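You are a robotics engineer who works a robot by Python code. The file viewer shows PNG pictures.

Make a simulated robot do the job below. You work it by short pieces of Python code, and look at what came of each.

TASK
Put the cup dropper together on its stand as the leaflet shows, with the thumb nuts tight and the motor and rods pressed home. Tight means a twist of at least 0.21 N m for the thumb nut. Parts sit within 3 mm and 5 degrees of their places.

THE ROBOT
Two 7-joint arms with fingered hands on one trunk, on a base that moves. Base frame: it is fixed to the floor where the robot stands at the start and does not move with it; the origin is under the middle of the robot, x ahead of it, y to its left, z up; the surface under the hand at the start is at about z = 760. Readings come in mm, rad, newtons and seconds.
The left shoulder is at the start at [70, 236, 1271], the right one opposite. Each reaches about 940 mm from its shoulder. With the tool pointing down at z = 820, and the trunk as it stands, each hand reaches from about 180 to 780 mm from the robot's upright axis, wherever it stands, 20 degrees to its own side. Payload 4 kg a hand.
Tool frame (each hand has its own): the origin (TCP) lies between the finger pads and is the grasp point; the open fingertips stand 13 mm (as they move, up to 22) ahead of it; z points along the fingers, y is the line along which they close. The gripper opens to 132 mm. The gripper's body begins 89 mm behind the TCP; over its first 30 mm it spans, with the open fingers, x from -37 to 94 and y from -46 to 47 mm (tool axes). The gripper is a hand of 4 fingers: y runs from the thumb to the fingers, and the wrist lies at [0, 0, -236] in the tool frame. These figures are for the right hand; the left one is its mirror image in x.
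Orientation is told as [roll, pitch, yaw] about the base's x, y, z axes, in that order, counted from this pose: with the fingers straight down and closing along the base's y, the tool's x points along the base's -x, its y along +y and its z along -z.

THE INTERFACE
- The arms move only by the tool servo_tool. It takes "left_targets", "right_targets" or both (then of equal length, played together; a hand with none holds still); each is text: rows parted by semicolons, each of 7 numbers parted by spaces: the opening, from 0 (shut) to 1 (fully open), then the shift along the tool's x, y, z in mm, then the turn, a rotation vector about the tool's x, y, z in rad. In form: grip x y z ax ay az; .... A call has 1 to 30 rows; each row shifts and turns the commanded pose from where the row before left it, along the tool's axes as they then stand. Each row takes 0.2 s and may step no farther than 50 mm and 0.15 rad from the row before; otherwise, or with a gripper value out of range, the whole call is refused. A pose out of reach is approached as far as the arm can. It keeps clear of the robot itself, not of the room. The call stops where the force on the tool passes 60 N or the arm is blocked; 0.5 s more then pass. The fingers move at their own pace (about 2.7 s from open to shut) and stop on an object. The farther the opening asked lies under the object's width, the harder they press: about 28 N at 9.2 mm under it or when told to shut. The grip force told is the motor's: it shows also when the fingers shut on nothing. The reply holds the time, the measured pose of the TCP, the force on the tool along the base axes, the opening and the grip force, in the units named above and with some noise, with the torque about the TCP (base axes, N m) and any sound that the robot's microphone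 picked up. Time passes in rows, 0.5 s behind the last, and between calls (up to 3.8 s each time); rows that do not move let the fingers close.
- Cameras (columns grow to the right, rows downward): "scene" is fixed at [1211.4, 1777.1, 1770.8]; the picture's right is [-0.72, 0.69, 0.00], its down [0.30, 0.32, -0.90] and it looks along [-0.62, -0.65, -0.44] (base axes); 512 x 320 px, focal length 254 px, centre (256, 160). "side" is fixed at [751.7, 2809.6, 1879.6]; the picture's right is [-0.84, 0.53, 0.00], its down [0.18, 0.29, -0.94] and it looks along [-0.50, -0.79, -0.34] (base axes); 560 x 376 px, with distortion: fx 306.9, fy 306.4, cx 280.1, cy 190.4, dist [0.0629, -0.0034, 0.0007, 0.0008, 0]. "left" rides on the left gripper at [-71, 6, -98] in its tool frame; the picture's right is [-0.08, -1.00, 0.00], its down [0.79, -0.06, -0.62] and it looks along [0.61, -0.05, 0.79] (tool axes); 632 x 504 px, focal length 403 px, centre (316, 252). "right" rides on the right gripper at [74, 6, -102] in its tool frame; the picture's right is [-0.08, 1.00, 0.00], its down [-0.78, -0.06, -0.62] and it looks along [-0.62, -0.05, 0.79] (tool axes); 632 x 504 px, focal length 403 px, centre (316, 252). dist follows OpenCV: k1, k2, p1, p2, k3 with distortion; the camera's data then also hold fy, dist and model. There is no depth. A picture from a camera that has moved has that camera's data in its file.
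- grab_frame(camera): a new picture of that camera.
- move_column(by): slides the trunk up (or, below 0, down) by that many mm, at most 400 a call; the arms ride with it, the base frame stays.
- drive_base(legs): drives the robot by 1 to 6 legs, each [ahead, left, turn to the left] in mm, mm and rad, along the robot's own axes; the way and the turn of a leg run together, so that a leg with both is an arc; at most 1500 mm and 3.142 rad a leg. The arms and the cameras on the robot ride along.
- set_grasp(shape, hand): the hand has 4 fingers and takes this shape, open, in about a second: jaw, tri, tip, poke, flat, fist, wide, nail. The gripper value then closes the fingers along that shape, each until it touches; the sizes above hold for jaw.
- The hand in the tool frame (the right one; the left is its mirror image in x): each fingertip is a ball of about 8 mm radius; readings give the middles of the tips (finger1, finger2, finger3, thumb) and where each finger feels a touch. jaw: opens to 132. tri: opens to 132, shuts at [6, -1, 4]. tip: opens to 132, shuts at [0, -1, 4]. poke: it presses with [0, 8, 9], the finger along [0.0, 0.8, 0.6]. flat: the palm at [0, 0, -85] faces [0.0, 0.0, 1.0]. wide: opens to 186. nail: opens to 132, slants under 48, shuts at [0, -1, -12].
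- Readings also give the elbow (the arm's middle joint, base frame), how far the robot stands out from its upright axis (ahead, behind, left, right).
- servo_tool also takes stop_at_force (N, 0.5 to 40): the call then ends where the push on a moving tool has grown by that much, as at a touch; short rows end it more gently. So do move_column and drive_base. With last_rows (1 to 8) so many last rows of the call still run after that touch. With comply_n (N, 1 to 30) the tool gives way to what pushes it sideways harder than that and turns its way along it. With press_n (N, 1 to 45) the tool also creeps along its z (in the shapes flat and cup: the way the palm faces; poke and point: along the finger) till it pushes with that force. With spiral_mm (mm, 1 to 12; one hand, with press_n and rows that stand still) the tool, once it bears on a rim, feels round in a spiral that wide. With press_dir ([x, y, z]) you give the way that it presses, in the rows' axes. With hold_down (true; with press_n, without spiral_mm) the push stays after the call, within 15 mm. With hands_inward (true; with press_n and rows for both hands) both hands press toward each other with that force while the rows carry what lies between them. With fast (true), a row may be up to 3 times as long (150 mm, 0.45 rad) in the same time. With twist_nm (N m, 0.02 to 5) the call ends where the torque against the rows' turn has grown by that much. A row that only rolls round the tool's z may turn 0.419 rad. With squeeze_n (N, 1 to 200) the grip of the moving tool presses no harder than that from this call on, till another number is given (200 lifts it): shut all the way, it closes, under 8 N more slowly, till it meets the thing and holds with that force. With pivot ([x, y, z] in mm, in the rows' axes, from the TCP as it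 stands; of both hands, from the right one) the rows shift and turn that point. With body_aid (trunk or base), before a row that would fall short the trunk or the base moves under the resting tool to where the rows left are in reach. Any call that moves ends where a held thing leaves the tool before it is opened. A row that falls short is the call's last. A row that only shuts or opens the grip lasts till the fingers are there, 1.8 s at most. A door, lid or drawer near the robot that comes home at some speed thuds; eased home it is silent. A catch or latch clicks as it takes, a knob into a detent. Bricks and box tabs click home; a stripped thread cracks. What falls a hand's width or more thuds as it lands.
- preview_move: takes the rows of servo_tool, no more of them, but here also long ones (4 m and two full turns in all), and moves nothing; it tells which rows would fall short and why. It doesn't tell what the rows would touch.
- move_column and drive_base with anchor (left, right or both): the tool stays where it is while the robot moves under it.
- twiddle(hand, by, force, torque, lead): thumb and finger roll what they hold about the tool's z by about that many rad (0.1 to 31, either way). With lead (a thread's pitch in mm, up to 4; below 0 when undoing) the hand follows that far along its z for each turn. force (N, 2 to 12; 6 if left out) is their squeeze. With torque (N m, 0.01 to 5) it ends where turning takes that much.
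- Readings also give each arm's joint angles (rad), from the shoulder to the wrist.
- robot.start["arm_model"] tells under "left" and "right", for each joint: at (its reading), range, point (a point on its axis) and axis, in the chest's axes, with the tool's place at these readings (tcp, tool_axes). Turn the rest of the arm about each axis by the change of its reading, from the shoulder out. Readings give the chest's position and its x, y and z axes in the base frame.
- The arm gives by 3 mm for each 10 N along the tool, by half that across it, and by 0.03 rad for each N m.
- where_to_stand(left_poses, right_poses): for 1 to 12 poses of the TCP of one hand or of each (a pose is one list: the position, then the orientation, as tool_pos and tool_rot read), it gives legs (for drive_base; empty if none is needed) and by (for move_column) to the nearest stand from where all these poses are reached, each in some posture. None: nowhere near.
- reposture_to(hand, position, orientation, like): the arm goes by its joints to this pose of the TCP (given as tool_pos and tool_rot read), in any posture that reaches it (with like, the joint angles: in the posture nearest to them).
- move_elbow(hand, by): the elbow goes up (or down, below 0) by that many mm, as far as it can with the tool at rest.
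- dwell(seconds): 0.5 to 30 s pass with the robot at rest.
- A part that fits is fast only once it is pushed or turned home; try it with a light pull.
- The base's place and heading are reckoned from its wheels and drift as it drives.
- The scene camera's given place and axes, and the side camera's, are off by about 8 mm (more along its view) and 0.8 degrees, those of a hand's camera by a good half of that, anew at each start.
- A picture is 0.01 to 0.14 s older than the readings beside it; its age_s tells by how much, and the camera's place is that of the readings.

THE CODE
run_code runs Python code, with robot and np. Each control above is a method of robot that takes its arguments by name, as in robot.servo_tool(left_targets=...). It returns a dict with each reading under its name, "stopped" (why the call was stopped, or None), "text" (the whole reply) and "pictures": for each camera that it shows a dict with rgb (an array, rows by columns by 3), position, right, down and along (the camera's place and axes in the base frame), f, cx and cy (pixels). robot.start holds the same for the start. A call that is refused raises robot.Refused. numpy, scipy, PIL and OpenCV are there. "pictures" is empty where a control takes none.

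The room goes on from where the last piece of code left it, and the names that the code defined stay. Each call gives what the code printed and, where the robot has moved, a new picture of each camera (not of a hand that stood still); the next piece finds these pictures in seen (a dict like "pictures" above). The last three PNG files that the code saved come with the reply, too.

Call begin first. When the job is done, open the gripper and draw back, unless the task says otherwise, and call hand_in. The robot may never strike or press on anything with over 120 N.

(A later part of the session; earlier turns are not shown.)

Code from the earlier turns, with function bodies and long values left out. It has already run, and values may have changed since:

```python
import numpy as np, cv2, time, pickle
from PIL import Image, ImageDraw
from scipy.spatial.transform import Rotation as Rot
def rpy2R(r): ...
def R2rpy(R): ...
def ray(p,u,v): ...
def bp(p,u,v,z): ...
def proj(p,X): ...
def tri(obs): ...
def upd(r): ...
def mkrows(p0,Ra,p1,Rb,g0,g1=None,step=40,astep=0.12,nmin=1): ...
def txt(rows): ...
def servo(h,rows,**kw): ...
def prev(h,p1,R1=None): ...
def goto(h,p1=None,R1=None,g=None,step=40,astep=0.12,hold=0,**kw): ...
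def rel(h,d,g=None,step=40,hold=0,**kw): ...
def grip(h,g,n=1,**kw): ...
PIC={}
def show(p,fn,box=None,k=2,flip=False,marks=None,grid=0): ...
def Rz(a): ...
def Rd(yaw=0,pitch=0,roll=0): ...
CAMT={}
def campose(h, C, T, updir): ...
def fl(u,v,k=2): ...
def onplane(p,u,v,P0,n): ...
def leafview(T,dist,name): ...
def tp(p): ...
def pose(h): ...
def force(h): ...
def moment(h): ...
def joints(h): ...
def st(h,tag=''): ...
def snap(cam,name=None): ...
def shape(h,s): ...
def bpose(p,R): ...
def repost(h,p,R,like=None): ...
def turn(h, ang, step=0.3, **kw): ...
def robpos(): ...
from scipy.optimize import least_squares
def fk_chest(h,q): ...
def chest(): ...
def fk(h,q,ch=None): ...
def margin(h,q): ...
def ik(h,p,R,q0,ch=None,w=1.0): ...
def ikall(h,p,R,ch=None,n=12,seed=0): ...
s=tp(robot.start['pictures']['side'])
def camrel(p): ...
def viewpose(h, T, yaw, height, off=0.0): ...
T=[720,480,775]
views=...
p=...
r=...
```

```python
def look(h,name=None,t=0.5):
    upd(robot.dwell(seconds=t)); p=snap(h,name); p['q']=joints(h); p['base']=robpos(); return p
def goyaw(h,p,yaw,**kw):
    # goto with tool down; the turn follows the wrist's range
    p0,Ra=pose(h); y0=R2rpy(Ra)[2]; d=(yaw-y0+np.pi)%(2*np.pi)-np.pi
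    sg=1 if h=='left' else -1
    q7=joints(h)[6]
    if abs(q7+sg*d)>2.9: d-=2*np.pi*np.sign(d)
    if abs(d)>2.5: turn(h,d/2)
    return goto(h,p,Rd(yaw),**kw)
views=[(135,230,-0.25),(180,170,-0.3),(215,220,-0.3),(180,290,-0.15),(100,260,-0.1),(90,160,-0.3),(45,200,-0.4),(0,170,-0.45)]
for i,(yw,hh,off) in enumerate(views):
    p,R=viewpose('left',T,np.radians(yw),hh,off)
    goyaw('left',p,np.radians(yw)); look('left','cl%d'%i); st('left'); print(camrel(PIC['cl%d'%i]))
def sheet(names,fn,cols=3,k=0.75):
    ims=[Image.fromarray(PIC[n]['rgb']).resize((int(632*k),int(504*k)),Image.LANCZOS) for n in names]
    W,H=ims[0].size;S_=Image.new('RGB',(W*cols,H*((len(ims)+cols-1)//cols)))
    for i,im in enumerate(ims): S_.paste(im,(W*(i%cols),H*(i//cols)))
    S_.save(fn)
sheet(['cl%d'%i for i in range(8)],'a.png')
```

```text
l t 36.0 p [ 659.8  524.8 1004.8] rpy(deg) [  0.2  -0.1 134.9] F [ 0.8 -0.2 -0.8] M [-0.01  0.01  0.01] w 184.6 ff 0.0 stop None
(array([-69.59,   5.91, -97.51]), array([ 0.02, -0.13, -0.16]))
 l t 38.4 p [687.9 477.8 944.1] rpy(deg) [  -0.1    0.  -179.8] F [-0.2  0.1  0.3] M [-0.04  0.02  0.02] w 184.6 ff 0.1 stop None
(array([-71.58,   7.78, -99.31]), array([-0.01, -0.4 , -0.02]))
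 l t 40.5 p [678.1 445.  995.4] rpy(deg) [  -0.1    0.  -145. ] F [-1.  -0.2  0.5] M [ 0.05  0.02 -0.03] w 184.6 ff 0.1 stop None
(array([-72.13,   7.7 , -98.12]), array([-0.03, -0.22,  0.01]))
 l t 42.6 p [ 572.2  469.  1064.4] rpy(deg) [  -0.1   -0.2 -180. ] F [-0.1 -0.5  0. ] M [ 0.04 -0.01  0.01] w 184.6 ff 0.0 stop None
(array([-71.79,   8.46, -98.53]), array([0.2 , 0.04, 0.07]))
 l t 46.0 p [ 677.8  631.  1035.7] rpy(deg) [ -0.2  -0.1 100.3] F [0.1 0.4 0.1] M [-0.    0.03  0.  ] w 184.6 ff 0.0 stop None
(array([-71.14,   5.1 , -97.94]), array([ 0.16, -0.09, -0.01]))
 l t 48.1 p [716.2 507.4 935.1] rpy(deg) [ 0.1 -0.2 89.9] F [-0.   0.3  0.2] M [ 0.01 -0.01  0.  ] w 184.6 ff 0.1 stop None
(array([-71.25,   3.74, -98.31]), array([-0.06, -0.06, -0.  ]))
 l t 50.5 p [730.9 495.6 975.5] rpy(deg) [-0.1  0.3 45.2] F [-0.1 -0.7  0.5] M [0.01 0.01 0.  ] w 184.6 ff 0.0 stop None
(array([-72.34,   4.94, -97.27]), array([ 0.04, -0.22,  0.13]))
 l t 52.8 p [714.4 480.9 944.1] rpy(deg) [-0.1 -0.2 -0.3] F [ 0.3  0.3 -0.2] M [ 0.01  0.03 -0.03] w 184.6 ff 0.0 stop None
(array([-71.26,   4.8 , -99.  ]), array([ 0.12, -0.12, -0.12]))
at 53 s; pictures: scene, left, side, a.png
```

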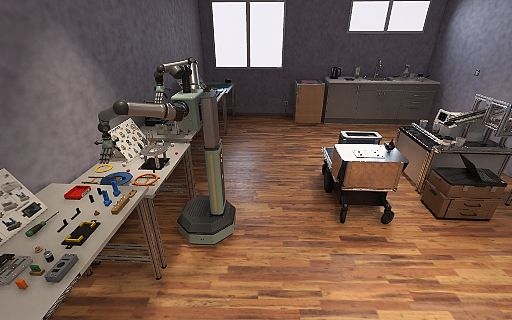

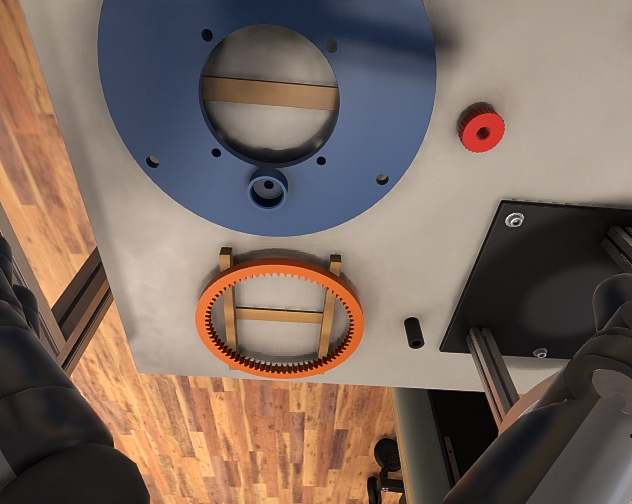

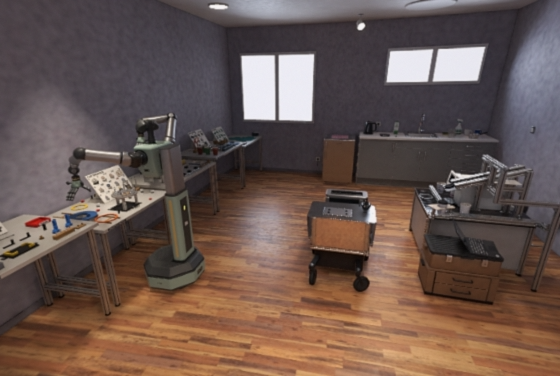

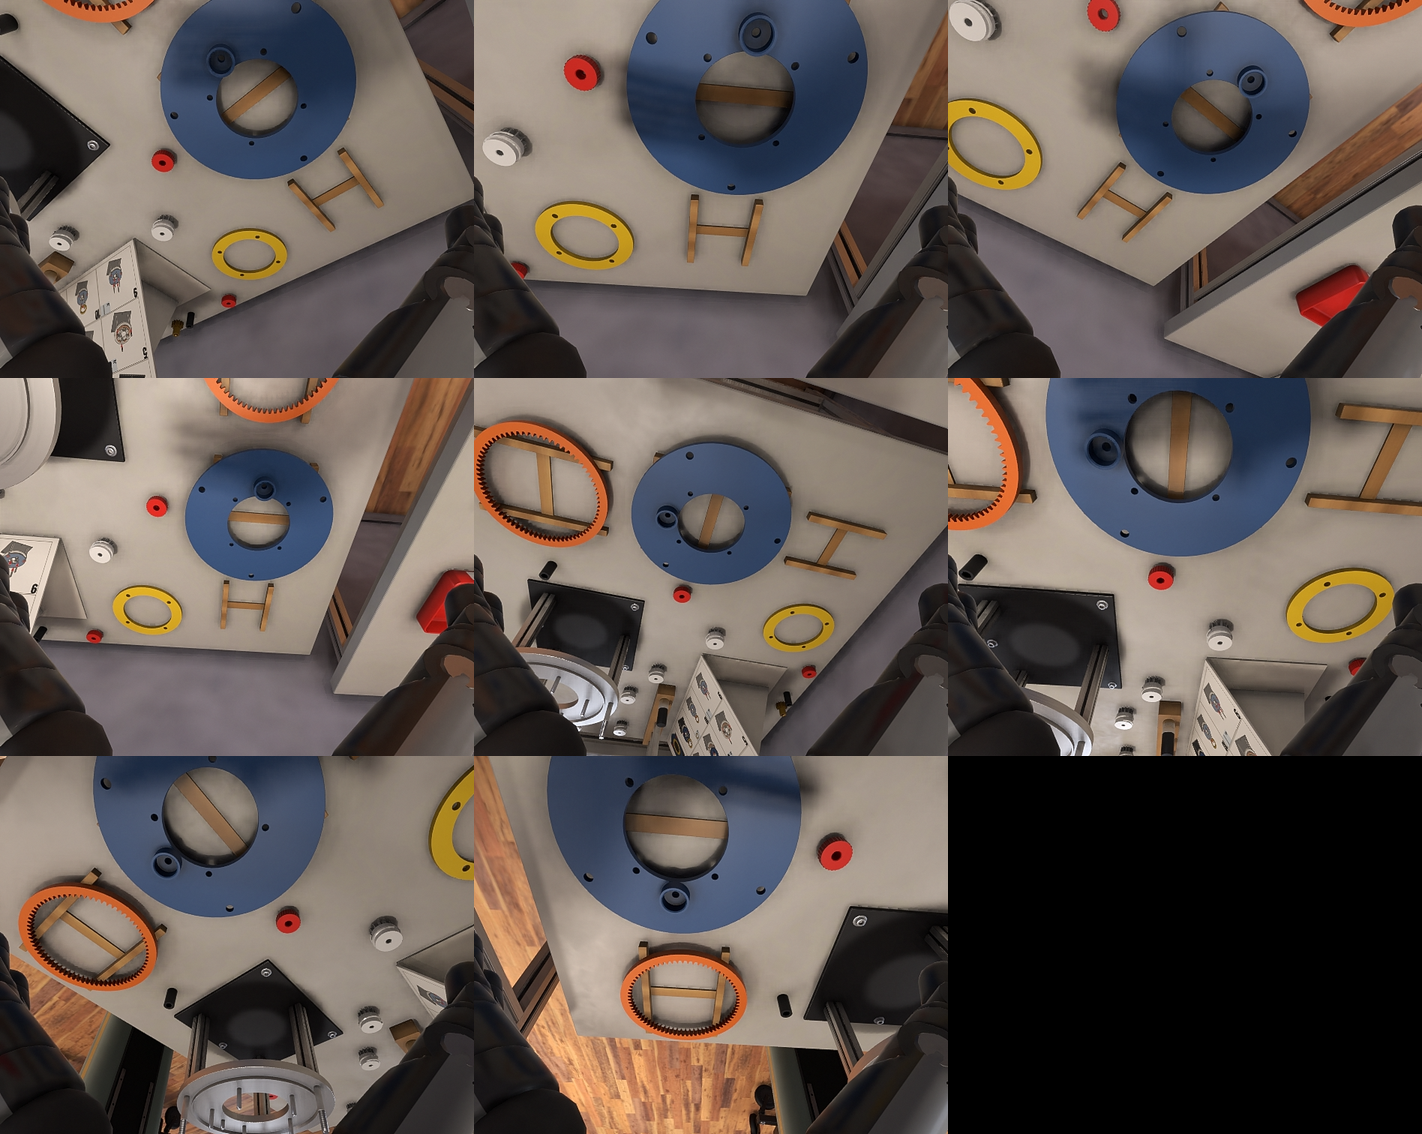

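```python
from scipy import ndimage as ndi
def holes(p,kind):
    a=p['rgb'].astype(float);r_,g_,b_=a[...,0],a[...,1],a[...,2]
    if kind=='blue': f=b_-r_; m=f>18
    elif kind=='yellow': f=(r_+g_)/2-b_; m=f>85
    out=[]
    lab,n=ndi.label(ndi.binary_fill_holes(m)&~m)
    for i,sl in enumerate(ndi.find_objects(lab)):
        mm=lab==i+1;A=mm.sum()
        if 6<=A<400:
            dil=ndi.binary_dilation(mm,iterations=2);ring=ndi.binary_dilation(dil,iterations=2)&~dil
            bg=np.median(f[ring]);w=np.clip((bg-f)/(bg-max(f[mm].min(),0 if kind=='blue' else -99)+1e-6),0,0.7)*dil
            w[w<0.2]=0
            if w.sum()==0: continue
            vv,uu=np.nonzero(w);out.append(((uu*w[vv,uu]).sum()/w.sum()+0.5,(vv*w[vv,uu]).sum()/w.sum()+0.5,A))
    return out
p=PIC['c0']
init={}
for n,(u,v,z) in dict(b0=(624,172,778),b1=(927,285,778),r0=(714,124,778),r1=(804,245,778),r2=(938,143,778),y0=(691,552,765),y1=(789,509,765),y2=(834,578,765),y3=(741,616,765)).items(): init[n]=bp(p,u/2,v/2,z)
p=PIC['cl7']; init['r3']=bp(p,216,153,778); init['b2']=bp(p,153,161,778)
names=['c0','back0']+['cl%d'%i for i in range(8)]
OBS=[]
for nm in names:
    p=PIC[nm]
    for kind in('blue','yellow'):
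        for u,v,A in holes(p,kind):
            c=[(np.linalg.norm(bp(p,u,v,X[2])-X),k) for k,X in init.items() if (k[0]=='y')==(kind=='yellow')]
            d,k=min(c)
            if d<20: OBS.append((nm,k,u,v))
print(len(OBS))
def corr(p,c,mode='cam'):
    q=dict(p)
    if mode=='cam': Rc=np.stack([p['right'],p['down'],p['along']],1);o=p['position']
    else:
        t,R=p['tool'];Rc=R@CAMT[p['hand']][1];o=t+R@CAMT[p['hand']][0]
    R2=Rc@Rot.from_rotvec(c[3:6]).as_matrix()
    q['position']=o+Rc@c[:3];q['right'],q['down'],q['along']=R2.T
    if len(c)>6: q['f']=p['f']*(1+c[6])
    return q
def BA(OBS,init,mode,nc=6):
    keys=sorted(set(o[1] for o in OBS))
    def f(x):
        cams={n:corr(PIC[n],x[:nc],mode) for n in set(o[0] for o in OBS)}
        X=dict(zip(keys,x[nc:].reshape(-1,3)))
        return np.concatenate([proj(cams[n],X[k])-(u,v) for n,k,u,v in OBS])
    s=least_squares(f,np.r_[np.zeros(nc),np.concatenate([init[k] for k in keys])],loss='soft_l1',f_scale=0.5,x_scale='jac')
    return s.x[:nc],dict(zip(keys,s.x[nc:].reshape(-1,3))),s.fun.reshape(-1,2)
for mode in('cam','tool'):
  for nc in (6,7):
    c,X,res=BA(OBS,init,mode,nc); print(mode,c[:3],np.degrees(c[3:6]),c[6:]*100,'rms',np.sqrt((res**2).mean()),'med',np.median(np.abs(res)))
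    for n in names: print('   ',n,res[[o[0]==n for o in OBS]].mean(0),end='')
    print(); print(X)
```

```text
76
cam [  2.46   4.44 -22.51] [ 0.2  -0.46 -0.22] [] rms 0.5449017289485268 med 0.23335732734405212
    c0 [-0.09 -0.09]    back0 [ 0.12 -0.03]    cl0 [ 0.57 -0.69]    cl1 [-0.1  -0.04]    cl2 [0.   0.42]    cl3 [-0.22 -0.02]    cl4 [0.03 0.2 ]    cl5 [-0.52 -0.09]    cl6 [1.13 0.58]    cl7 [-0.6  -2.24]
{'b0': array([662.5 , 425.2 , 793.16]), 'b1': array([808.45, 508.04, 793.36]), 'b2': array([662.92, 593.56, 794.72]), 'r0': array([673.77, 471.58, 793.84]), 'r1': array([748.72, 471.05, 793.79]), 'r2': array([749.31, 545.95, 794.25]), 'r3': array([674.05, 546.95, 795.62]), 'y0': array([887.76, 288.73, 776.98]), 'y1': array([899.26, 362.67, 777.29]), 'y2': array([973.77, 350.92, 776.47]), 'y3': array([962.31, 276.97, 776.11])}
cam [  2.43   5.02 -23.63] [ 0.2  -0.45 -0.23] [0.13] rms 0.5444817472382527 med 0.2257608836348055
    c0 [-0.06 -0.1 ]    back0 [ 0.11 -0.04]    cl0 [ 0.57 -0.69]    cl1 [-0.11 -0.04]    cl2 [0.   0.41]    cl3 [-0.25 -0.02]    cl4 [0.03 0.21]    cl5 [-0.51 -0.09]    cl6 [1.11 0.58]    cl7 [-0.63 -2.23]
{'b0': array([662.52, 425.18, 794.07]), 'b1': array([808.45, 508.06, 794.26]), 'b2': array([662.92, 593.56, 795.72]), 'r0': array([673.77, 471.57, 794.76]), 'r1': array([748.73, 471.05, 794.7 ]), 'r2': array([749.32, 545.96, 795.12]), 'r3': array([674.05, 546.97, 796.58]), 'y0': array([887.73, 288.84, 777.93]), 'y1': array([899.21, 362.77, 778.24]), 'y2': array([973.67, 351.04, 777.4 ]), 'y3': array([962.22, 277.12, 777.05])}
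tool [  0.93  14.64 -40.85] [-0.14 -0.31 -0.49] [] rms 0.5714798952483731 med 0.3584096221071036
    c0 [-0.35  0.12]    back0 [-0.01  0.07]    cl0 [ 1.19 -0.69]    cl1 [-0.31 -0.91]    cl2 [0.19 0.53]    cl3 [-0.33  0.34]    cl4 [-0.01  0.01]    cl5 [0.08 0.56]    cl6 [-0.19 -0.63]    cl7 [0.56 0.33]
{'b0': array([661.99, 427.51, 817.44]), 'b1': array([805.61, 510.37, 818.07]), 'b2': array([661.96, 593.34, 816.41]), 'r0': array([672.88, 473.35, 817.9 ]), 'r1': array([746.98, 473.27, 818.54]), 'r2': array([747.05, 547.42, 818.56]), 'r3': array([673.11, 547.42, 817.67]), 'y0': array([885.52, 294.21, 802.93]), 'y1': array([896.31, 367.25, 803.17]), 'y2': array([969.66, 356.13, 802.68]), 'y3': array([958.5 , 283.5 , 803.01])}
tool [  0.85  17.3  -46.37] [-0.15 -0.28 -0.54] [0.71] rms 0.5503515511841217 med 0.319948988226912
    c0 [-0.14  0.  ]    back0 [0.   0.05]    cl0 [ 1.19 -0.68]    cl1 [-0.34 -0.84]    cl2 [0.16 0.5 ]    cl3 [-0.53  0.35]    cl4 [0.02 0.01]    cl5 [0.12 0.62]    cl6 [-0.25 -0.61]    cl7 [0.41 0.38]
{'b0': array([662.11, 427.48, 821.9 ]), 'b1': array([805.56, 510.4 , 822.49]), 'b2': array([662.  , 593.33, 821.13]), 'r0': array([672.93, 473.3 , 822.32]), 'r1': array([747.  , 473.28, 822.88]), 'r2': array([747.07, 547.46, 822.78]), 'r3': array([673.06, 547.5 , 822.11]), 'y0': array([885.41, 294.65, 807.34]), 'y1': array([896.2 , 367.64, 807.6 ]), 'y2': array([969.18, 356.7 , 807.13]), 'y3': array([958.06, 284.21, 807.4 ])}
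at 53 s; pictures: none, as the robot has not moved
```

```python
def viewR(h,T,R,dist,off=0.0):
    t,Rc=CAMT[h];al=R@Rc@np.array([0,off,1.]);al/=np.linalg.norm(al)
    return np.array(T,float)-al*dist-R@t
def Rt(yaw,tx=0,ty=0): return Rd(np.radians(yaw))@Rot.from_rotvec(np.radians([tx,ty,0])).as_matrix()
goyaw('left',[700,500,1000],np.radians(90))
T=[780,440,775]
for i,(yw,tx,ty,d) in enumerate([(110,25,0,330),(110,-20,0,330),(170,0,25,330),(170,0,-32,300),(180,22,-20,300),(180,-25,-20,330)]):
    R=Rt(yw,tx,ty);p=viewR('left',T,R,d,-0.15)
    t=prev('left',p,R); print(p,R[:,2],t[:100])
    if 'every row' in t and p[2]>900:
        goto('left',p,R); look('left','ct%d'%i); st('left')
sheet([k for k in PIC if k.startswith('ct')],'a.png')
```

```text
[665.82 496.82 943.65] [ 0.4   0.14 -0.91] every row is in reach
left fingertips at the last pose, as now bent (base frame): [[743.0, -73.0, 91
 l t 57.8 p [664.6 498.4 945.8] rpy(deg) [-25.   -0.1 110. ] F [-0.8 -0.2  0.1] M [-0.01 -0.01  0.  ] w 184.6 ff 0.0 stop None
[802.06 546.41 956.38] [-0.32 -0.12 -0.94] left hand would fall short: row 6 (row 6: joint 3 at its end (1 is at the shoulder); short by 24.0 m
[616.97 460.26 908.11] [ 0.42 -0.07 -0.91] every row is in reach
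left fingertips at the last pose, as now bent (base frame): [[661.0, -163.0, 9
 l t 60.8 p [617.2 459.7 907.5] rpy(deg) [  0.   24.8 170. ] F [0.2 0.1 0. ] M [-0.02 -0.04  0.  ] w 184.6 ff 0.0 stop None
[799.44 429.25 955.15] [-0.52  0.09 -0.85] left hand would fall short: row 6, 7 (row 6: joint 3 at its end (1 is at the shoulder); short by 16.
[761.19 368.07 940.59] [-0.33  0.37 -0.87] left hand would fall short: row 7 (row 7: joint 3, 5 at its end (1 is at the shoulder); short by 14.
[756.58 517.93 970.16] [-0.33 -0.41 -0.85] left hand would fall short: row 6 (row 6: joint 3 at its end (1 is at the shoulder); short by 16.0 m
at 61 s; pictures: scene, left, side, a.png
```

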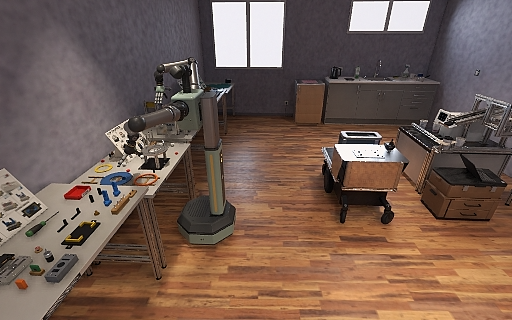

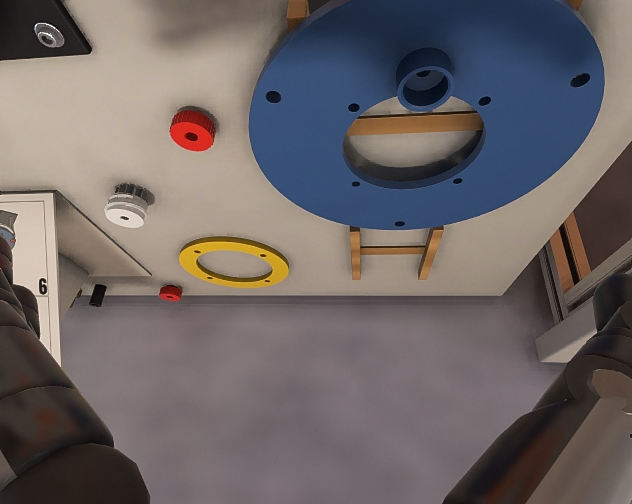

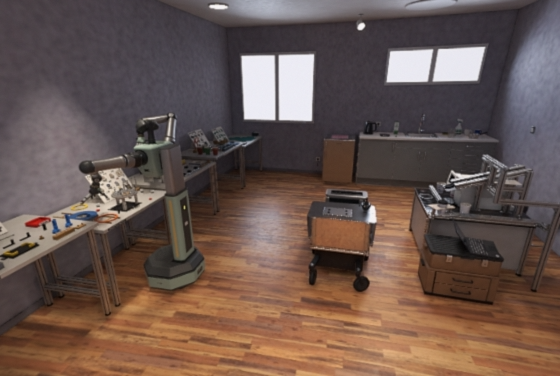

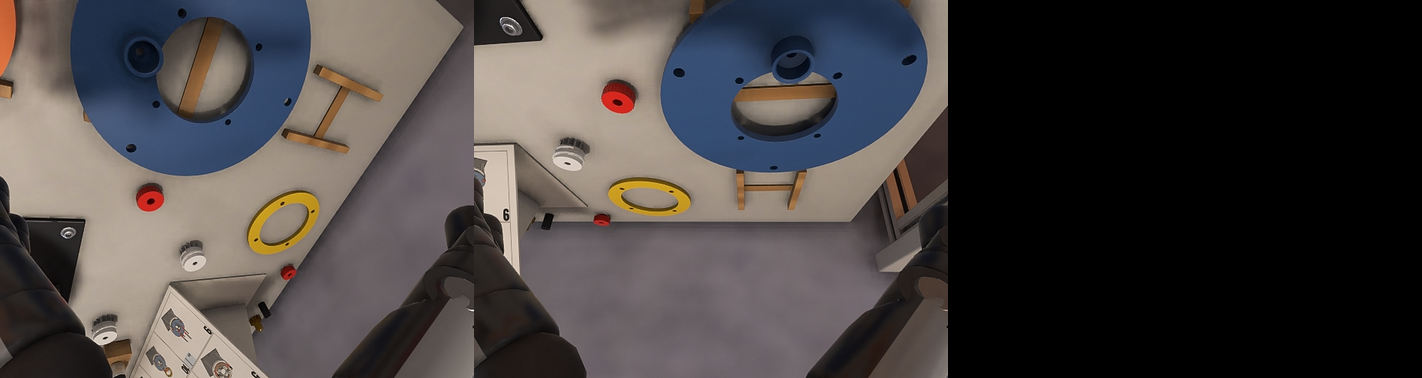

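```python
goto('left',[640,500,990],Rd(np.pi)); 
T=[690,500,778]
for i,(yw,tx,ty,d) in enumerate([(175,0,-28,330),(180,-22,-15,330),(90,0,-30,330),(90,-15,15,330)]):
    R=Rt(yw,tx,ty);p=viewR('left',T,R,d,0.0)
    t=prev('left',p,R); print(p,R[:,2],t[:100])
    if 'every row' in t and p[2]>920:
        goto('left',p,R); look('left','cu%d'%i); st('left')
names=['c0','back0']+[k for k in PIC if k[:2] in('cl','ct','cu')]
OBS=[]
for nm in names:
    p=PIC[nm]
    for kind in('blue','yellow'):
        for u,v,A in holes(p,kind):
            c=[(np.linalg.norm(bp(p,u,v,X[2])-X),k) for k,X in init.items() if (k[0]=='y')==(kind=='yellow')]
            d,k=min(c)
            if d<20: OBS.append((nm,k,u,v))
for mode in('cam','tool'):
    c,X,res=BA(OBS,init,mode,6); print(mode,c[:3],np.degrees(c[3:6]),c[6:]*100,'rms',np.sqrt((res**2).mean()),'med',np.median(np.abs(res)))
    for n in names: print('   ',n,res[[o[0]==n for o in OBS]].mean(0),end='')
    print(); print(X)
```

```text
[648.   492.12 984.01] [-0.47  0.04 -0.88] every row is in reach
left fingertips at the last pose, as now bent (base frame): [[716.0, -178.0, 1
 l t 64.3 p [648.1 491.2 983.1] rpy(deg) [ -0.1 -27.6 175. ] F [ 0.7  0.3 -0.6] M [-0.01  0.01  0.03] w 184.6 ff 0.2 stop None
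[603.04 556.1  961.19] [-0.25 -0.37 -0.89] every row is in reach
left fingertips at the last pose, as now bent (base frame): [[746.0, -100.0, 1
 l t 66.8 p [603.4 558.9 961. ] rpy(deg) [ 22.6 -14.6 176.8] F [-0.5 -0.9 -0.4] M [-0.    0.01 -0.01] w 184.6 ff 0.0 stop None
[678.49 533.94 985.32] [ 0.    0.5  -0.87] every row is in reach
left fingertips at the last pose, as now bent (base frame): [[794.0, -38.0, 10
 l t 70.9 p [679.  532.8 984.9] rpy(deg) [  0.3 -30.   90. ] F [-0.2  0.1 -0.5] M [-0.02 -0.02 -0.02] w 184.6 ff 0.0 stop None
[715.97 670.53 898.46] [-0.26 -0.26 -0.93] left hand would fall short: row 6 (row 6: joint 3 at its end (1 is at the shoulder); short by 17.0 m
cam [  3.39  -3.43 -13.58] [ 0.17 -0.58 -0.24] [] rms 0.6497929971069359 med 0.3035871383901849
    c0 [-0.2   0.05]    back0 [ 0.57 -0.92]    cl0 [ 0.53 -0.68]    cl1 [-0.27 -0.01]    cl2 [-0.07  0.49]    cl3 [-0.18 -0.15]    cl4 [0.09 0.14]    cl5 [-0.84  0.15]    cl6 [1.08 0.86]    cl7 [-0.31 -2.53]    ct0 [-0.2   0.16]    ct2 [ 0.02 -0.18]    cu0 [1.41 1.04]    cu1 [-0.18 -0.35]    cu2 [ 0.08 -0.71]
{'b0': array([662.16, 425.46, 781.41]), 'b1': array([808.9 , 508.08, 780.08]), 'b2': array([663.26, 593.47, 781.92]), 'r0': array([673.52, 471.65, 781.45]), 'r1': array([748.68, 471.05, 781.16]), 'r2': array([749.46, 546.22, 781.25]), 'r3': array([674.04, 546.96, 781.84]), 'y0': array([888.48, 287.89, 763.83]), 'y1': array([900.1 , 361.85, 763.99]), 'y2': array([975.2 , 349.93, 762.91]), 'y3': array([963.42, 275.92, 762.78])}
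tool [  1.94  -4.09 -17.67] [ 0.04 -0.56 -0.27] [] rms 0.7664709011596398 med 0.4253317745672973
    c0 [-1.02  0.63]    back0 [ 0.08 -1.28]    cl0 [ 1.42 -0.63]    cl1 [-0.63 -1.4 ]    cl2 [-0.07  0.11]    cl3 [-0.3   0.23]    cl4 [ 0.8  -0.18]    cl5 [-0.01  0.46]    cl6 [-0.1  -0.73]    cl7 [0.31 0.53]    ct0 [-0.2   0.34]    ct2 [0.46 1.39]    cu0 [1.26 0.36]    cu1 [-0.   -0.21]    cu2 [-1.48 -0.08]
{'b0': array([661.16, 427.05, 783.42]), 'b1': array([806.76, 509.97, 784.31]), 'b2': array([662.66, 594.72, 784.06]), 'r0': array([672.46, 473.27, 783.68]), 'r1': array([747.33, 472.97, 784.94]), 'r2': array([747.88, 547.94, 785.05]), 'r3': array([673.11, 548.24, 784.27]), 'y0': array([886.84, 290.26, 767.74]), 'y1': array([898.32, 363.9 , 767.84]), 'y2': array([972.36, 352.58, 767.68]), 'y3': array([960.87, 278.68, 767.28])}
at 71 s; pictures: scene, left, side
```

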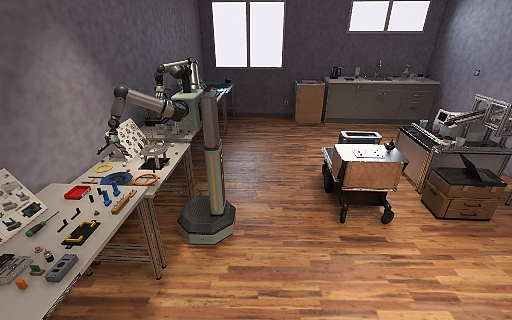

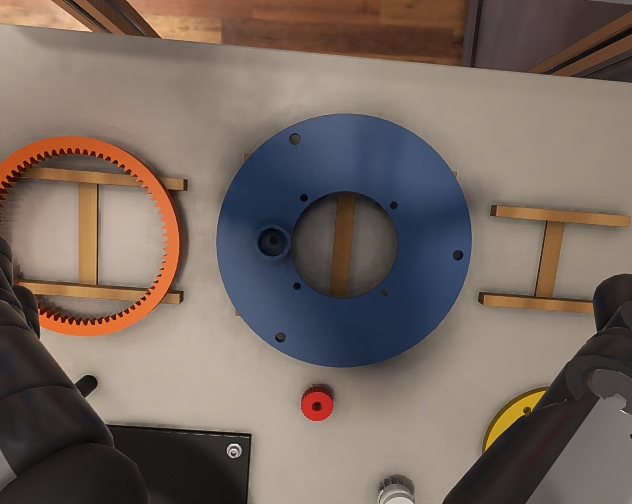

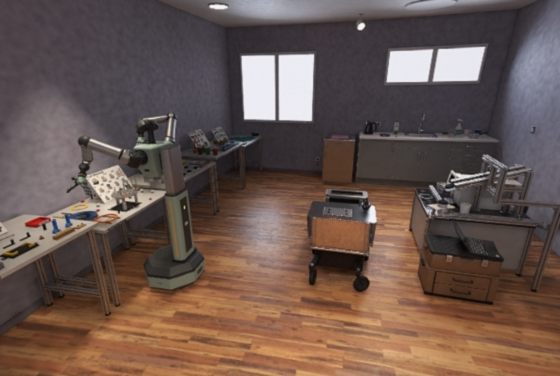

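```python
for mode in('cam','tool'):
    c,X,res=BA(OBS,init,mode,7); print(mode,c[:3],np.degrees(c[3:6]),c[6:]*100,'rms',np.sqrt((res**2).mean()),'med',np.median(np.abs(res)), X['y0'],X['b0'])
# free BA: each view has own small pose error with priors
def BA2(OBS,init,mode,sp=0.8,sr=0.002,spx=0.25,usef=False):
    keys=sorted(set(o[1] for o in OBS));vs=sorted(set(o[0] for o in OBS));nv=len(vs)
    def un(x): return x[:7],x[7:7+6*nv].reshape(-1,6),dict(zip(keys,x[7+6*nv:].reshape(-1,3)))
    def f(x):
        c,E,X=un(x);cams={}
        for n,e in zip(vs,E):
            q=corr(PIC[n],c,mode);Re=Rot.from_rotvec(e[3:]).as_matrix();t=PIC[n]['tool'][0]
            q['position']=t+Re@(q['position']-t)+e[:3]
            for k in('right','down','along'): q[k]=Re@q[k]
            cams[n]=q
        return np.r_[np.concatenate([proj(cams[n],X[k])-(u,v) for n,k,u,v in OBS])/spx,E[:,:3].ravel()/sp,E[:,3:].ravel()/sr,c[6]/(0.02 if usef else 1e-5)]
    s=least_squares(f,np.r_[np.zeros(7+6*nv),np.concatenate([init[k] for k in keys])],loss='soft_l1',f_scale=2,x_scale='jac')
    c,E,X=un(s.x);cov=np.linalg.inv(s.jac.T@s.jac)
    return c,dict(zip(vs,E)),X,s.fun[:2*len(OBS)]*spx,np.sqrt(np.diag(cov))[:7],s.cost
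for mode in('cam','tool'):
  for uf in (False,True):
    c,E,X,res,sd,cost=BA2(OBS,init,mode,usef=uf); print(mode,c[:3],np.degrees(c[3:6]),c[6]*100,'sd',sd[:3],sd[6]*100,'rms',res.std(),'cost',cost,X['y0'],X['b0'])
    if not uf:
        for n,e in E.items(): print('    ',n,e[:3],np.degrees(e[3:]))
```

```text
cam [  3.33  -3.59 -12.1 ] [ 0.15 -0.57 -0.24] [-0.42] rms 0.6455253208978615 med 0.3048898618662008 [888.55 287.82 763.9 ] [662.2  425.52 781.51]
tool [  1.83  -4.06 -16.63] [ 0.04 -0.55 -0.26] [-0.32] rms 0.7648301099846344 med 0.40171473167910676 [886.88 290.2  767.81] [661.16 427.06 783.45]
cam [  3.87  -4.76 -14.64] [-0.04 -0.64 -0.22] -3.89082404176335e-06 sd [0.45 0.69 0.97] 0.000999994218984222 rms 0.11996835349043906 cost 37.30438817047844 [887.96 288.05 765.21] [661.94 425.44 781.26]
     back0 [-0.15  0.03 -0.37] [ 0.05  0.02 -0.02]
     c0 [-0.05 -0.02  0.1 ] [-0.02  0.04 -0.03]
     cl0 [-0.22  0.52 -0.25] [0.02 0.01 0.03]
     cl1 [ 0.77 -0.45 -0.61] [ 0.03 -0.02  0.03]
     cl2 [ 0.72  0.56 -0.16] [ 0.01 -0.02 -0.01]
     cl3 [ 0.15 -0.26 -0.19] [0.02 0.07 0.03]
     cl4 [ 0.21  0.22 -0.2 ] [-0.03 -0.   -0.08]
     cl5 [-0.74 -0.73  0.11] [-0.    0.02 -0.06]
     cl6 [-0.16 -1.09  0.32] [-0.03  0.01  0.04]
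     cl7 [ 1.41 -0.01 -0.38] [-0.   -0.07 -0.03]
     ct0 [-0.2  -0.33  0.03] [-0.03 -0.06 -0.02]
     ct2 [-0.99  0.09  1.27] [-0.    0.    0.06]
     cu0 [0.16 1.08 1.21] [ 0.02 -0.08  0.02]
     cu1 [-0.66 -0.06  0.02] [-0.03 -0.02 -0.02]
     cu2 [-0.03  0.43 -0.45] [0.02 0.03 0.07]
cam [  3.85  -4.71 -14.02] [-0.03 -0.64 -0.22] -0.22145221486274627 sd [0.45 0.69 1.18] 0.2378698679305541 rms 0.11926469995512581 cost 36.87256776632026 [888.16 287.86 765.06] [661.92 425.44 781.22]
tool [  2.37  -3.98 -17.63] [ 0.08 -0.67 -0.12] -2.60714146614579e-06 sd [0.44 0.68 0.94] 0.0009999926950472503 rms 0.11584799032563887 cost 37.912596914638236 [886.3  289.7  767.51] [661.06 427.06 783.26]
     back0 [-0.57  0.08 -0.22] [ 0.04  0.06 -0.01]
     c0 [-0.21 -0.49  0.43] [-0.12  0.02 -0.1 ]
     cl0 [ 0.52  0.57 -0.74] [ 0.05 -0.02  0.18]
     cl1 [-0.69 -0.98 -0.15] [0.03 0.1  0.04]
     cl2 [ 0.29  0.08 -0.3 ] [-0.05 -0.02 -0.01]
     cl3 [ 0.08 -0.22  0.39] [ 0.04 -0.04 -0.02]
     cl4 [ 0.79  0.91 -0.26] [-0.03 -0.14 -0.09]
     cl5 [ 0.15 -0.13  0.42] [-0.01  0.02 -0.07]
     cl6 [ 0.16  0.21 -0.53] [ 0.04 -0.05 -0.1 ]
     cl7 [-0.01 -0.21  0.1 ] [0.   0.   0.01]
     ct0 [ 0.09 -0.81 -0.35] [ 0.01 -0.01 -0.03]
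     ct2 [0.19 0.05 1.57] [0.02 0.02 0.07]
     cu0 [0.17 1.07 0.2 ] [ 0.01 -0.07  0.1 ]
     cu1 [-0.3   0.07 -0.32] [0.02 0.   0.08]
     cu2 [-0.71 -0.1   0.14] [-0.01  0.05  0.03]
tool [  2.35  -3.94 -17.22] [ 0.09 -0.66 -0.13] -0.14931193639012674 sd [0.45 0.68 1.15] 0.23891077933791863 rms 0.1155028291400208 cost 37.71767858013938 [886.44 289.57 767.41] [661.04 427.06 783.25]
at 71 s; pictures: none, as the robot has not moved
```

```python
c,E,X,res,sd,cost=BA2(OBS,init,'tool'); CAL={'left':c[:6].copy()}; COVER0=X
cc,_,_,_,_,_=BA2(OBS,init,'cam'); CALC={'left':cc[:6].copy()}
goyaw('left',[620,560,1050],np.radians(120)); st('left')
print(joints('right'))
T=[570,-50,790]
goto('right',[520,-120,1100],Rd(0))
V=[(0,0,0,340,-0.35),(45,0,0,360,-0.3),(90,0,0,350,-0.45),(135,0,0,350,-0.5),(-40,0,0,360,-0.35),(0,0,25,350,-0.05),(0,20,0,350,-0.3),(20,-20,0,360,-0.3),(60,0,-15,380,-0.5),(90,0,25,350,-0.1)]
for i,(yw,tx,ty,d,off) in enumerate(V):
    R=Rt(yw,tx,ty);p=viewR('right',T,R,d,off)
    q,e=ik('right',p,R,joints('right'))
    low=min((p+R@np.array(t))[2] for t in([30,110,0],[-30,110,0],[0,-112,0]))
    print(i,p,R[:,2],q,round(e,1),round(margin('right',q).min(),2),round(low))
```

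```text
l t 72.9 p [ 619.   559.7 1050.3] rpy(deg) [  0.3   0.1 120.1] F [0.6 0.3 0.3] M [ 0.02 -0.01 -0.01] w 184.6 ff 0.1 stop None
[-0.12  2.37  0.49  2.15 -1.28  0.8   0.96]
0 [ 534.57  -49.04 1010.82] [ 0.  0. -1.] [-0.8   2.45  0.82  2.37 -1.03  0.26  1.53] 0.0 0.11 1011
1 [ 527.76  -88.52 1024.15] [ 0.  0. -1.] [-0.66  2.36  0.7   2.4  -1.03  0.3   0.64] 0.0 0.11 1024
2 [ 570.97  -59.79 1028.76] [ 0.  0. -1.] [-0.77  2.46  0.8   2.25 -1.05  0.34 -0.15] 0.0 0.11 1029
3 [ 568.53  -45.67 1031.9 ] [ 0.  0. -1.] [-0.79  2.48  0.84  2.25 -1.05  0.35 -0.9 ] 0.0 0.08 1032
4 [ 538.89  -21.96 1029.75] [ 0.  0. -1.] [-0.81  2.51  0.92  2.34 -1.05  0.33  2.29] 0.0 0.06 1030
5 [ 532.57  -42.09 1011.41] [-0.42  0.   -0.91] [-1.01  2.57  0.91  1.99 -1.21  0.71  1.26] 0.0 0.0 999
6 [ 516.54   29.1  1000.48] [ 0.   -0.34 -0.94] [-1.15  2.57  1.3   2.37 -1.47  0.25  1.74] 75.0 0.0 963
7 [ 542.89 -142.46 1010.93] [-0.12  0.32 -0.94] [-0.51  2.13  0.32  2.16 -0.88  0.55  0.62] 0.0 0.35 973
8 [ 535.3  -113.13 1051.57] [ 0.13  0.22 -0.97] [-0.29  2.09  0.36  2.44 -0.92  0.31  0.14] 0.0 0.07 1044
9 [ 563.17  -70.27 1014.09] [-0.   -0.42 -0.91] [-1.02  2.57  1.05  2.25 -1.47  0.22 -0.04] 40.6 0.0 1001
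at 75 s; pictures: scene, right, left, side
```

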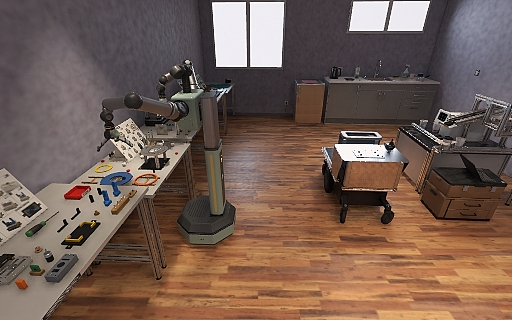

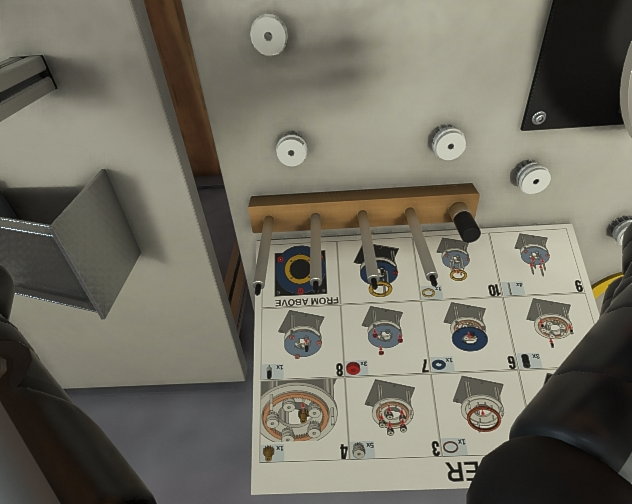

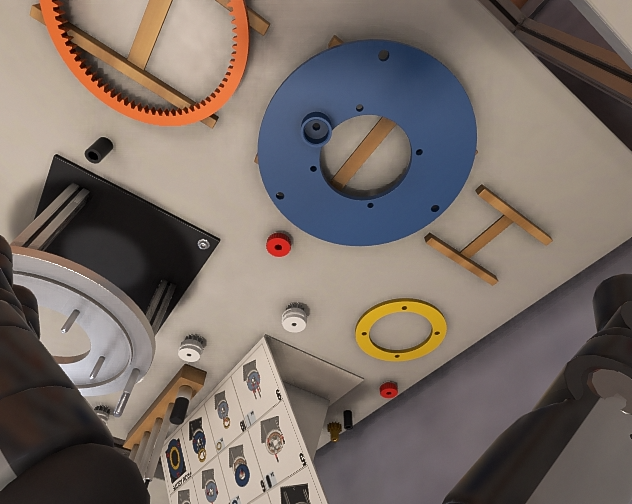

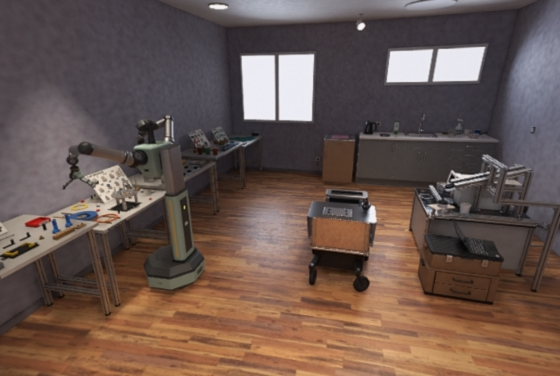

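```python
QL=np.array([1.9,0.6,-2.1,1.6,-1.2,0.25,0.0])
def best(h,p,yaw,ch,q0=None):
    R=Rd(np.radians(yaw)); q0=QL.copy() if q0 is None else q0.copy()
    q0[6]=np.clip(np.radians(yaw-130) if h=='left' else np.radians(50-yaw),-2.9,2.9)
    q,e=ik(h,np.array(p,float),R,q0,ch,w=3.0); return q,e
keyp=[('left',[500,150,900],120),('left',[420,150,900],120),('left',[580,150,1100],120),('left',[490,440,770],120),('left',[710,440,780],120),('right',[500,150,900],60),('right',[420,150,900],60),('right',[500,230,900],60),('right',[560,150,1080],60),('right',[720,-170,880],30),('right',[720,-170,1050],30),('right',[655,140,780],30),('right',[410,10,770],30)]
for bx in (0,60,120):
  for cz in (1150,1270,1400):
    ch=(np.array([bx+3.5,152,cz]),np.eye(3)); out=[]
    for h,p,yw in keyp:
        q,e=best(h,p,yw,ch); out.append('%5.2f'%margin(h,q)[:6].min() if e<2 else '  -- ')
    print(bx,cz,' '.join(out))
```

```text
0 1150  0.39  0.41  0.20  0.28  0.18  0.39  0.41  0.31  0.31   --    --   0.25  0.34
0 1270  0.37  0.39  0.35  0.35   --   0.38  0.40  0.30  0.36  0.00   --   0.04  0.36
0 1400  0.35  0.36  0.35  0.46   --   0.35  0.36  0.28  0.36   --   0.00   --   0.42
60 1150  0.41  0.35  0.35  0.25  0.29  0.41  0.33  0.35  0.35  0.23  0.00  0.33  0.19
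60 1270  0.39  0.40  0.37  0.34  0.33  0.39  0.40  0.33  0.38  0.28  0.19  0.31  0.35
60 1400  0.36  0.36  0.38  0.48   --   0.36  0.36  0.32  0.38  0.38  0.27  0.00  0.42
120 1150  0.41  0.20  0.35  0.22  0.29  0.39  0.17  0.36  0.36  0.24  0.05  0.36  0.01
120 1270  0.40  0.29  0.39  0.33  0.35  0.40  0.27  0.31  0.40  0.29  0.21  0.35  0.29
120 1400  0.36  0.34  0.40  0.50  0.42  0.36  0.34  0.32  0.40  0.36  0.27  0.35  0.41
at 75 s; pictures: none, as the robot has not moved
```

```python
goto('right',[560,-150,1150],Rd(np.radians(30)))
r=upd(robot.drive_base(legs=[[-80,0,0]])); print(r['stopped'],robpos())
p=np.array([500,-150,1150.]);q,e=best('right',p,30,None);print(q,e,joints('right'))
try:
    r=repost('right',p,Rd(np.radians(30)),like=q); st('right'); print(joints('right'))
except robot.Refused as ex: print(ex)
```

```text
None (array([ 67.49, 150.2 ,   0.  ]), 0.0040000000000000036)
[ 2.66  0.87 -2.35  2.1  -1.39  0.61  0.5 ] 0.054281808367944454 [-0.24  2.4   0.5   2.2  -1.11  0.69  0.58]
it found no way there; nothing moved
at 78 s; pictures: scene, right, left, side
```

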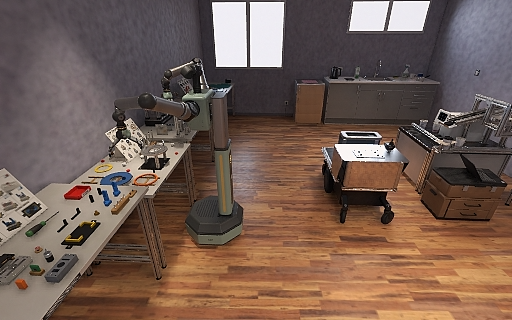

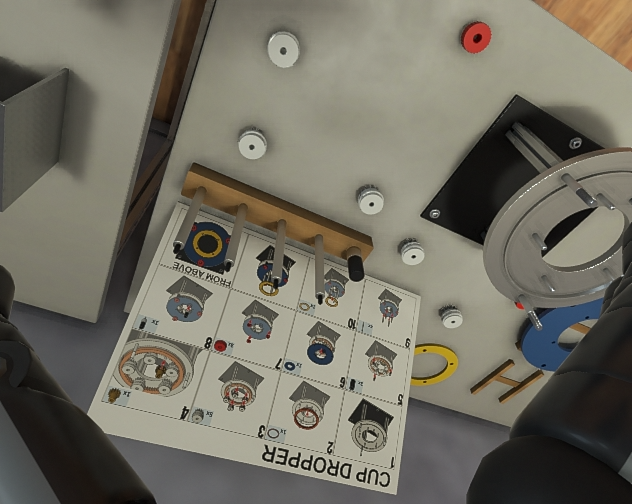

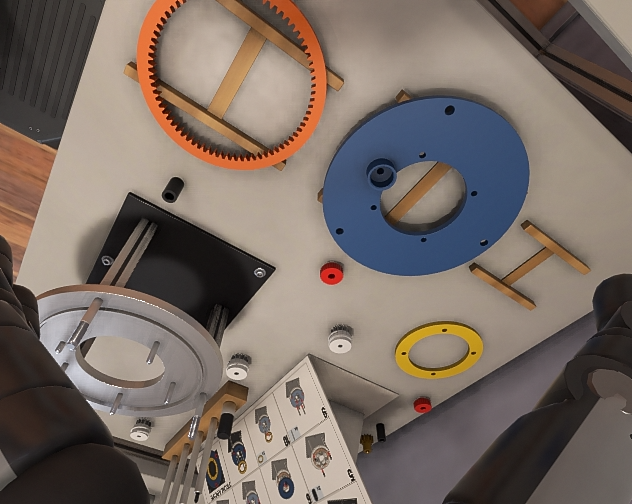

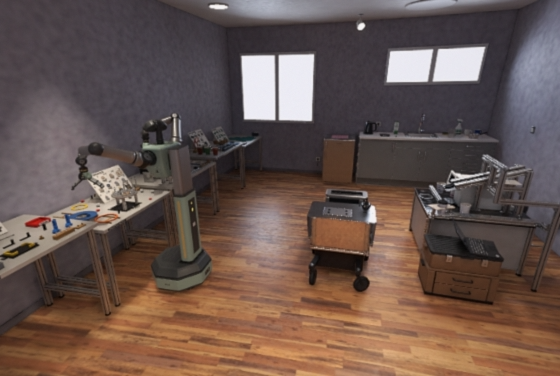

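```python
q0=joints('right')
way=[q0,np.array([-0.1,1.85,0.1,2.0,-1.3,0.4,0.5]),np.array([1.0,1.57,-1.0,2.0,-1.3,0.4,0.5]),np.array([2.1,1.25,-2.05,2.0,-1.3,0.4,0.5]),np.array([2.4,0.85,-2.2,2.0,-1.3,0.5,0.5])]
for a,b in zip(way[:-1],way[1:]):
    for s_ in (0,0.33,0.66,1):
        p,R,pts=fk('right',a+(b-a)*s_); print(p,R[:,2],'elbow',pts[3])
    print()
```

```text
[ 479.42 -145.94 1151.8 ] [ 0.  0. -1.] elbow [ 230.26 -305.56 1522.8 ]
[ 493.78 -202.15 1132.42] [ 0.06  0.08 -1.  ] elbow [ 210.93 -351.77 1479.99]
[ 492.8  -251.9  1093.74] [ 0.07  0.14 -0.99] elbow [ 194.2  -388.27 1428.13]
[ 478.17 -286.98 1036.01] [ 0.05  0.2  -0.98] elbow [ 181.1  -414.23 1367.48]

[ 478.17 -286.98 1036.01] [ 0.05  0.2  -0.98] elbow [ 181.1  -414.23 1367.48]
[ 464.79 -288.27 1018.9 ] [ 0.08  0.28 -0.96] elbow [ 154.85 -424.19 1334.78]
[ 464.27 -263.1   999.64] [ 0.09  0.38 -0.92] elbow [ 152.52 -428.99 1298.98]
[ 473.22 -223.19  987.09] [ 0.06  0.46 -0.89] elbow [ 172.02 -428.77 1272.29]

[ 473.22 -223.19  987.09] [ 0.06  0.46 -0.89] elbow [ 172.02 -428.77 1272.29]
[ 490.28 -181.45  989.98] [ 0.03  0.48 -0.88] elbow [ 207.69 -423.46 1265.46]
[ 505.16 -157.97 1001.86] [-0.    0.43 -0.9 ] elbow [ 243.18 -414.17 1284.8 ]
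[ 518.23 -164.34 1022.64] [-0.    0.32 -0.95] elbow [ 264.8  -401.81 1328.74]

[ 518.23 -164.34 1022.64] [-0.    0.32 -0.95] elbow [ 264.8  -401.81 1328.74]
[ 532.06 -141.22 1050.96] [-0.    0.26 -0.97] elbow [ 291.96 -381.27 1363.42]
[ 541.74 -122.97 1079.45] [ 0.    0.18 -0.98] elbow [ 310.83 -355.74 1401.81]
[ 548.37 -109.21 1108.98] [ 0.03  0.08 -1.  ] elbow [ 320.95 -324.7  1443.16]
at 78 s; pictures: none, as the robot has not moved
```

```python
upd(robot.move_column(by=150)); st('right'); st('left')
for q in way[1:]:
    p,R,_=fk('right',q)
    try:
        r=repost('right',p,R,like=q); st('right'); print(joints('right'))
    except robot.Refused as ex: print(ex); break
```

```text
r t 80.8 p [ 484.6 -148.2 1298.9] rpy(deg) [ 0.2 -0.2 30.5] F [0.8 0.5 0.1] M [ 0.01  0.   -0.02] w 184.7 ff 0.0 stop None
 l t 80.8 p [ 540.5  561.2 1199.3] rpy(deg) [  0.2   0.  120.4] F [-0.5 -0.9 -0.7] M [0.03 0.02 0.03] w 184.6 ff 0.0 stop None
 r t 83.1 p [ 479.5 -288.2 1183.6] rpy(deg) [11.2 -3.4  1.2] F [-0.1  0.2 -0.2] M [-0.01  0.01  0.03] w 184.7 ff 0.1 stop None
[-0.05  1.9   0.01  2.03 -1.23  0.42  0.52]
 r t 85.8 p [ 475.7 -223.5 1137.7] rpy(deg) [27.3 -2.9 -1.7] F [0.5 0.1 1.4] M [-0.01  0.01  0.  ] w 184.7 ff 0.1 stop None
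[ 0.76  1.58 -0.77  2.01 -1.29  0.4   0.51]
 r t 89.0 p [ 519.7 -166.4 1174.4] rpy(deg) [18.3 -4.9 15.4] F [ 0.7 -0.9 -0.3] M [-0.    0.03  0.  ] w 184.7 ff 0.2 stop None
[ 2.04  1.27 -1.96  2.01 -1.34  0.39  0.5 ]
 r t 90.5 p [ 550.9 -109.  1258.2] rpy(deg) [ 2.9 -3.7 32.4] F [0.8 0.7 0.5] M [-0.03  0.04  0.02] w 184.7 ff 0.0 stop None
[ 2.35  0.87 -2.13  2.01 -1.35  0.48  0.51]
at 91 s; pictures: scene, right, left, side
```

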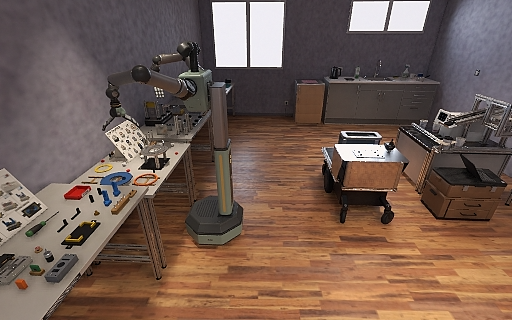

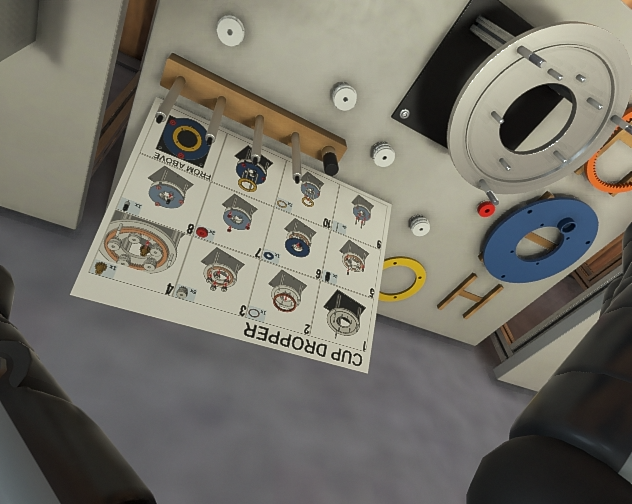

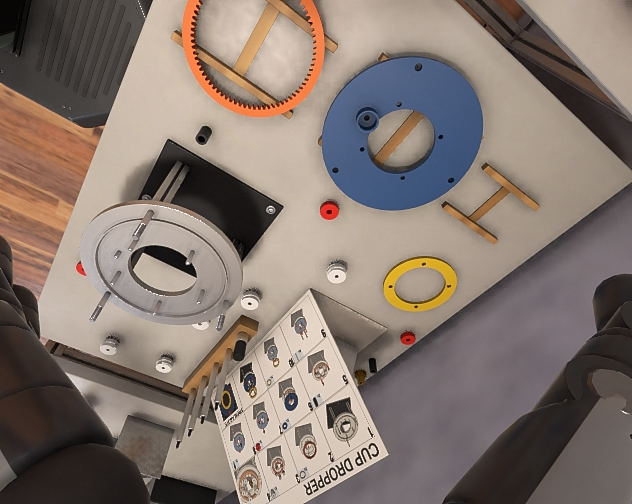

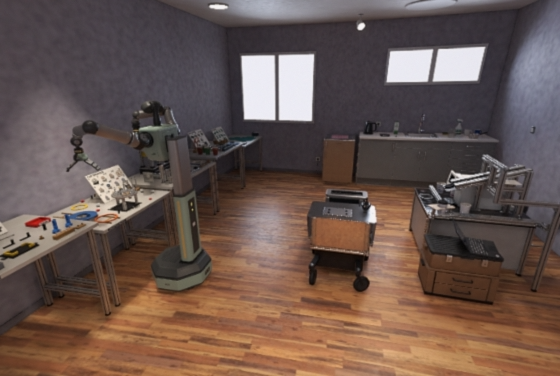

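```python
upd(robot.move_column(by=-140)); st('right'); print(chest()[0])
T=[570,-50,790]
V=[(0,0,0,340,-0.35),(-40,0,0,360,-0.35),(0,0,25,350,-0.05),(0,20,0,360,-0.3),(20,-20,0,360,-0.3),(45,0,0,360,-0.3),(60,0,-18,380,-0.5),(90,0,0,350,-0.45),(90,0,25,350,-0.1),(135,0,0,350,-0.5),(175,0,0,350,-0.5)]
for i,(yw,tx,ty,d,off) in enumerate(V):
    R=Rt(yw,tx,ty);p=viewR('right',T,R,d,off)
    low=min((p+R@np.array(t))[2] for t in([30,110,0],[-30,110,0],[0,-112,0]))
    t=prev('right',p,R)
    if 'every row' in t and low>960:
        goto('right',p,R); look('right','cr%d'%i); st('right')
    else: print(i,low,t[:120])
sheet([k for k in PIC if k.startswith('cr')],'a.png',cols=4,k=0.6)
```

```text
r t 92.8 p [ 550.7 -110.9 1118.5] rpy(deg) [ 2.9 -3.7 32.3] F [-0.1 -0.2  0.3] M [0.01 0.   0.  ] w 184.7 ff 0.0 stop None
[  74.54  151.19 1282.6 ]
 r t 94.8 p [ 535.2  -45.8 1011. ] rpy(deg) [-0.1  0.2  0.4] F [-0.6 -0.4  0.4] M [-0.02  0.01  0.04] w 184.7 ff 0.0 stop None
 r t 97.7 p [ 537.7  -23.2 1029.2] rpy(deg) [  0.1  -0.1 -40. ] F [-0.6  0.3 -0.2] M [ 0.02 -0.02 -0.03] w 184.7 ff 0.0 stop None
 r t 100.2 p [ 533.6  -42.1 1011.3] rpy(deg) [ 0.2 24.9 -0.1] F [-0.2  0.1 -0.1] M [-0.04 -0.01  0.02] w 184.7 ff 0.1 stop None
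 r t 102.8 p [ 510.6   33.2 1008.8] rpy(deg) [-19.9  -0.1   0.2] F [-0.1  0.2  0.2] M [ 0.02  0.01 -0.01] w 184.7 ff 0.1 stop None
 r t 105.2 p [ 542.8 -143.9 1013. ] rpy(deg) [20.1  0.2 19.6] F [-0.1  0.2  0.7] M [0.01 0.03 0.03] w 184.7 ff 0.0 stop None
 r t 107.3 p [ 525.9  -88.2 1024.2] rpy(deg) [-0.2  0.3 45.6] F [ 0.3 -0.6  0.4] M [-0.01  0.02 -0.04] w 184.7 ff 0.2 stop None
 r t 109.2 p [ 528.8 -125.1 1045.3] rpy(deg) [ -0.2 -18.4  59.9] F [ 0.2 -0.3  0. ] M [-0.03 -0.02 -0.02] w 184.7 ff 0.1 stop None
 r t 112.1 p [ 571.   -62.3 1028.9] rpy(deg) [ 0.2  0.  89.8] F [-0.3  1.4  0. ] M [-0.01  0.04 -0.03] w 184.7 ff 0.2 stop None
 r t 114.0 p [ 564.4  -67.2 1015.4] rpy(deg) [ 0.1 24.9 90. ] F [ 0.8 -0.3  0.8] M [-0.    0.04 -0.04] w 184.7 ff 0.0 stop None
 r t 116.4 p [ 569.   -45.  1030.6] rpy(deg) [  0.2   0.3 134.9] F [-0.2  0.1  0.4] M [ 0.04 -0.02 -0.03] w 184.7 ff 0.0 stop None
 r t 118.5 p [ 566.2  -48.9 1033.8] rpy(deg) [ -0.1  -0.3 175. ] F [-0.5  0.3 -0.1] M [0.01 0.01 0.  ] w 184.7 ff 0.1 stop None
at 118 s; pictures: scene, right, left, side, a.png
```

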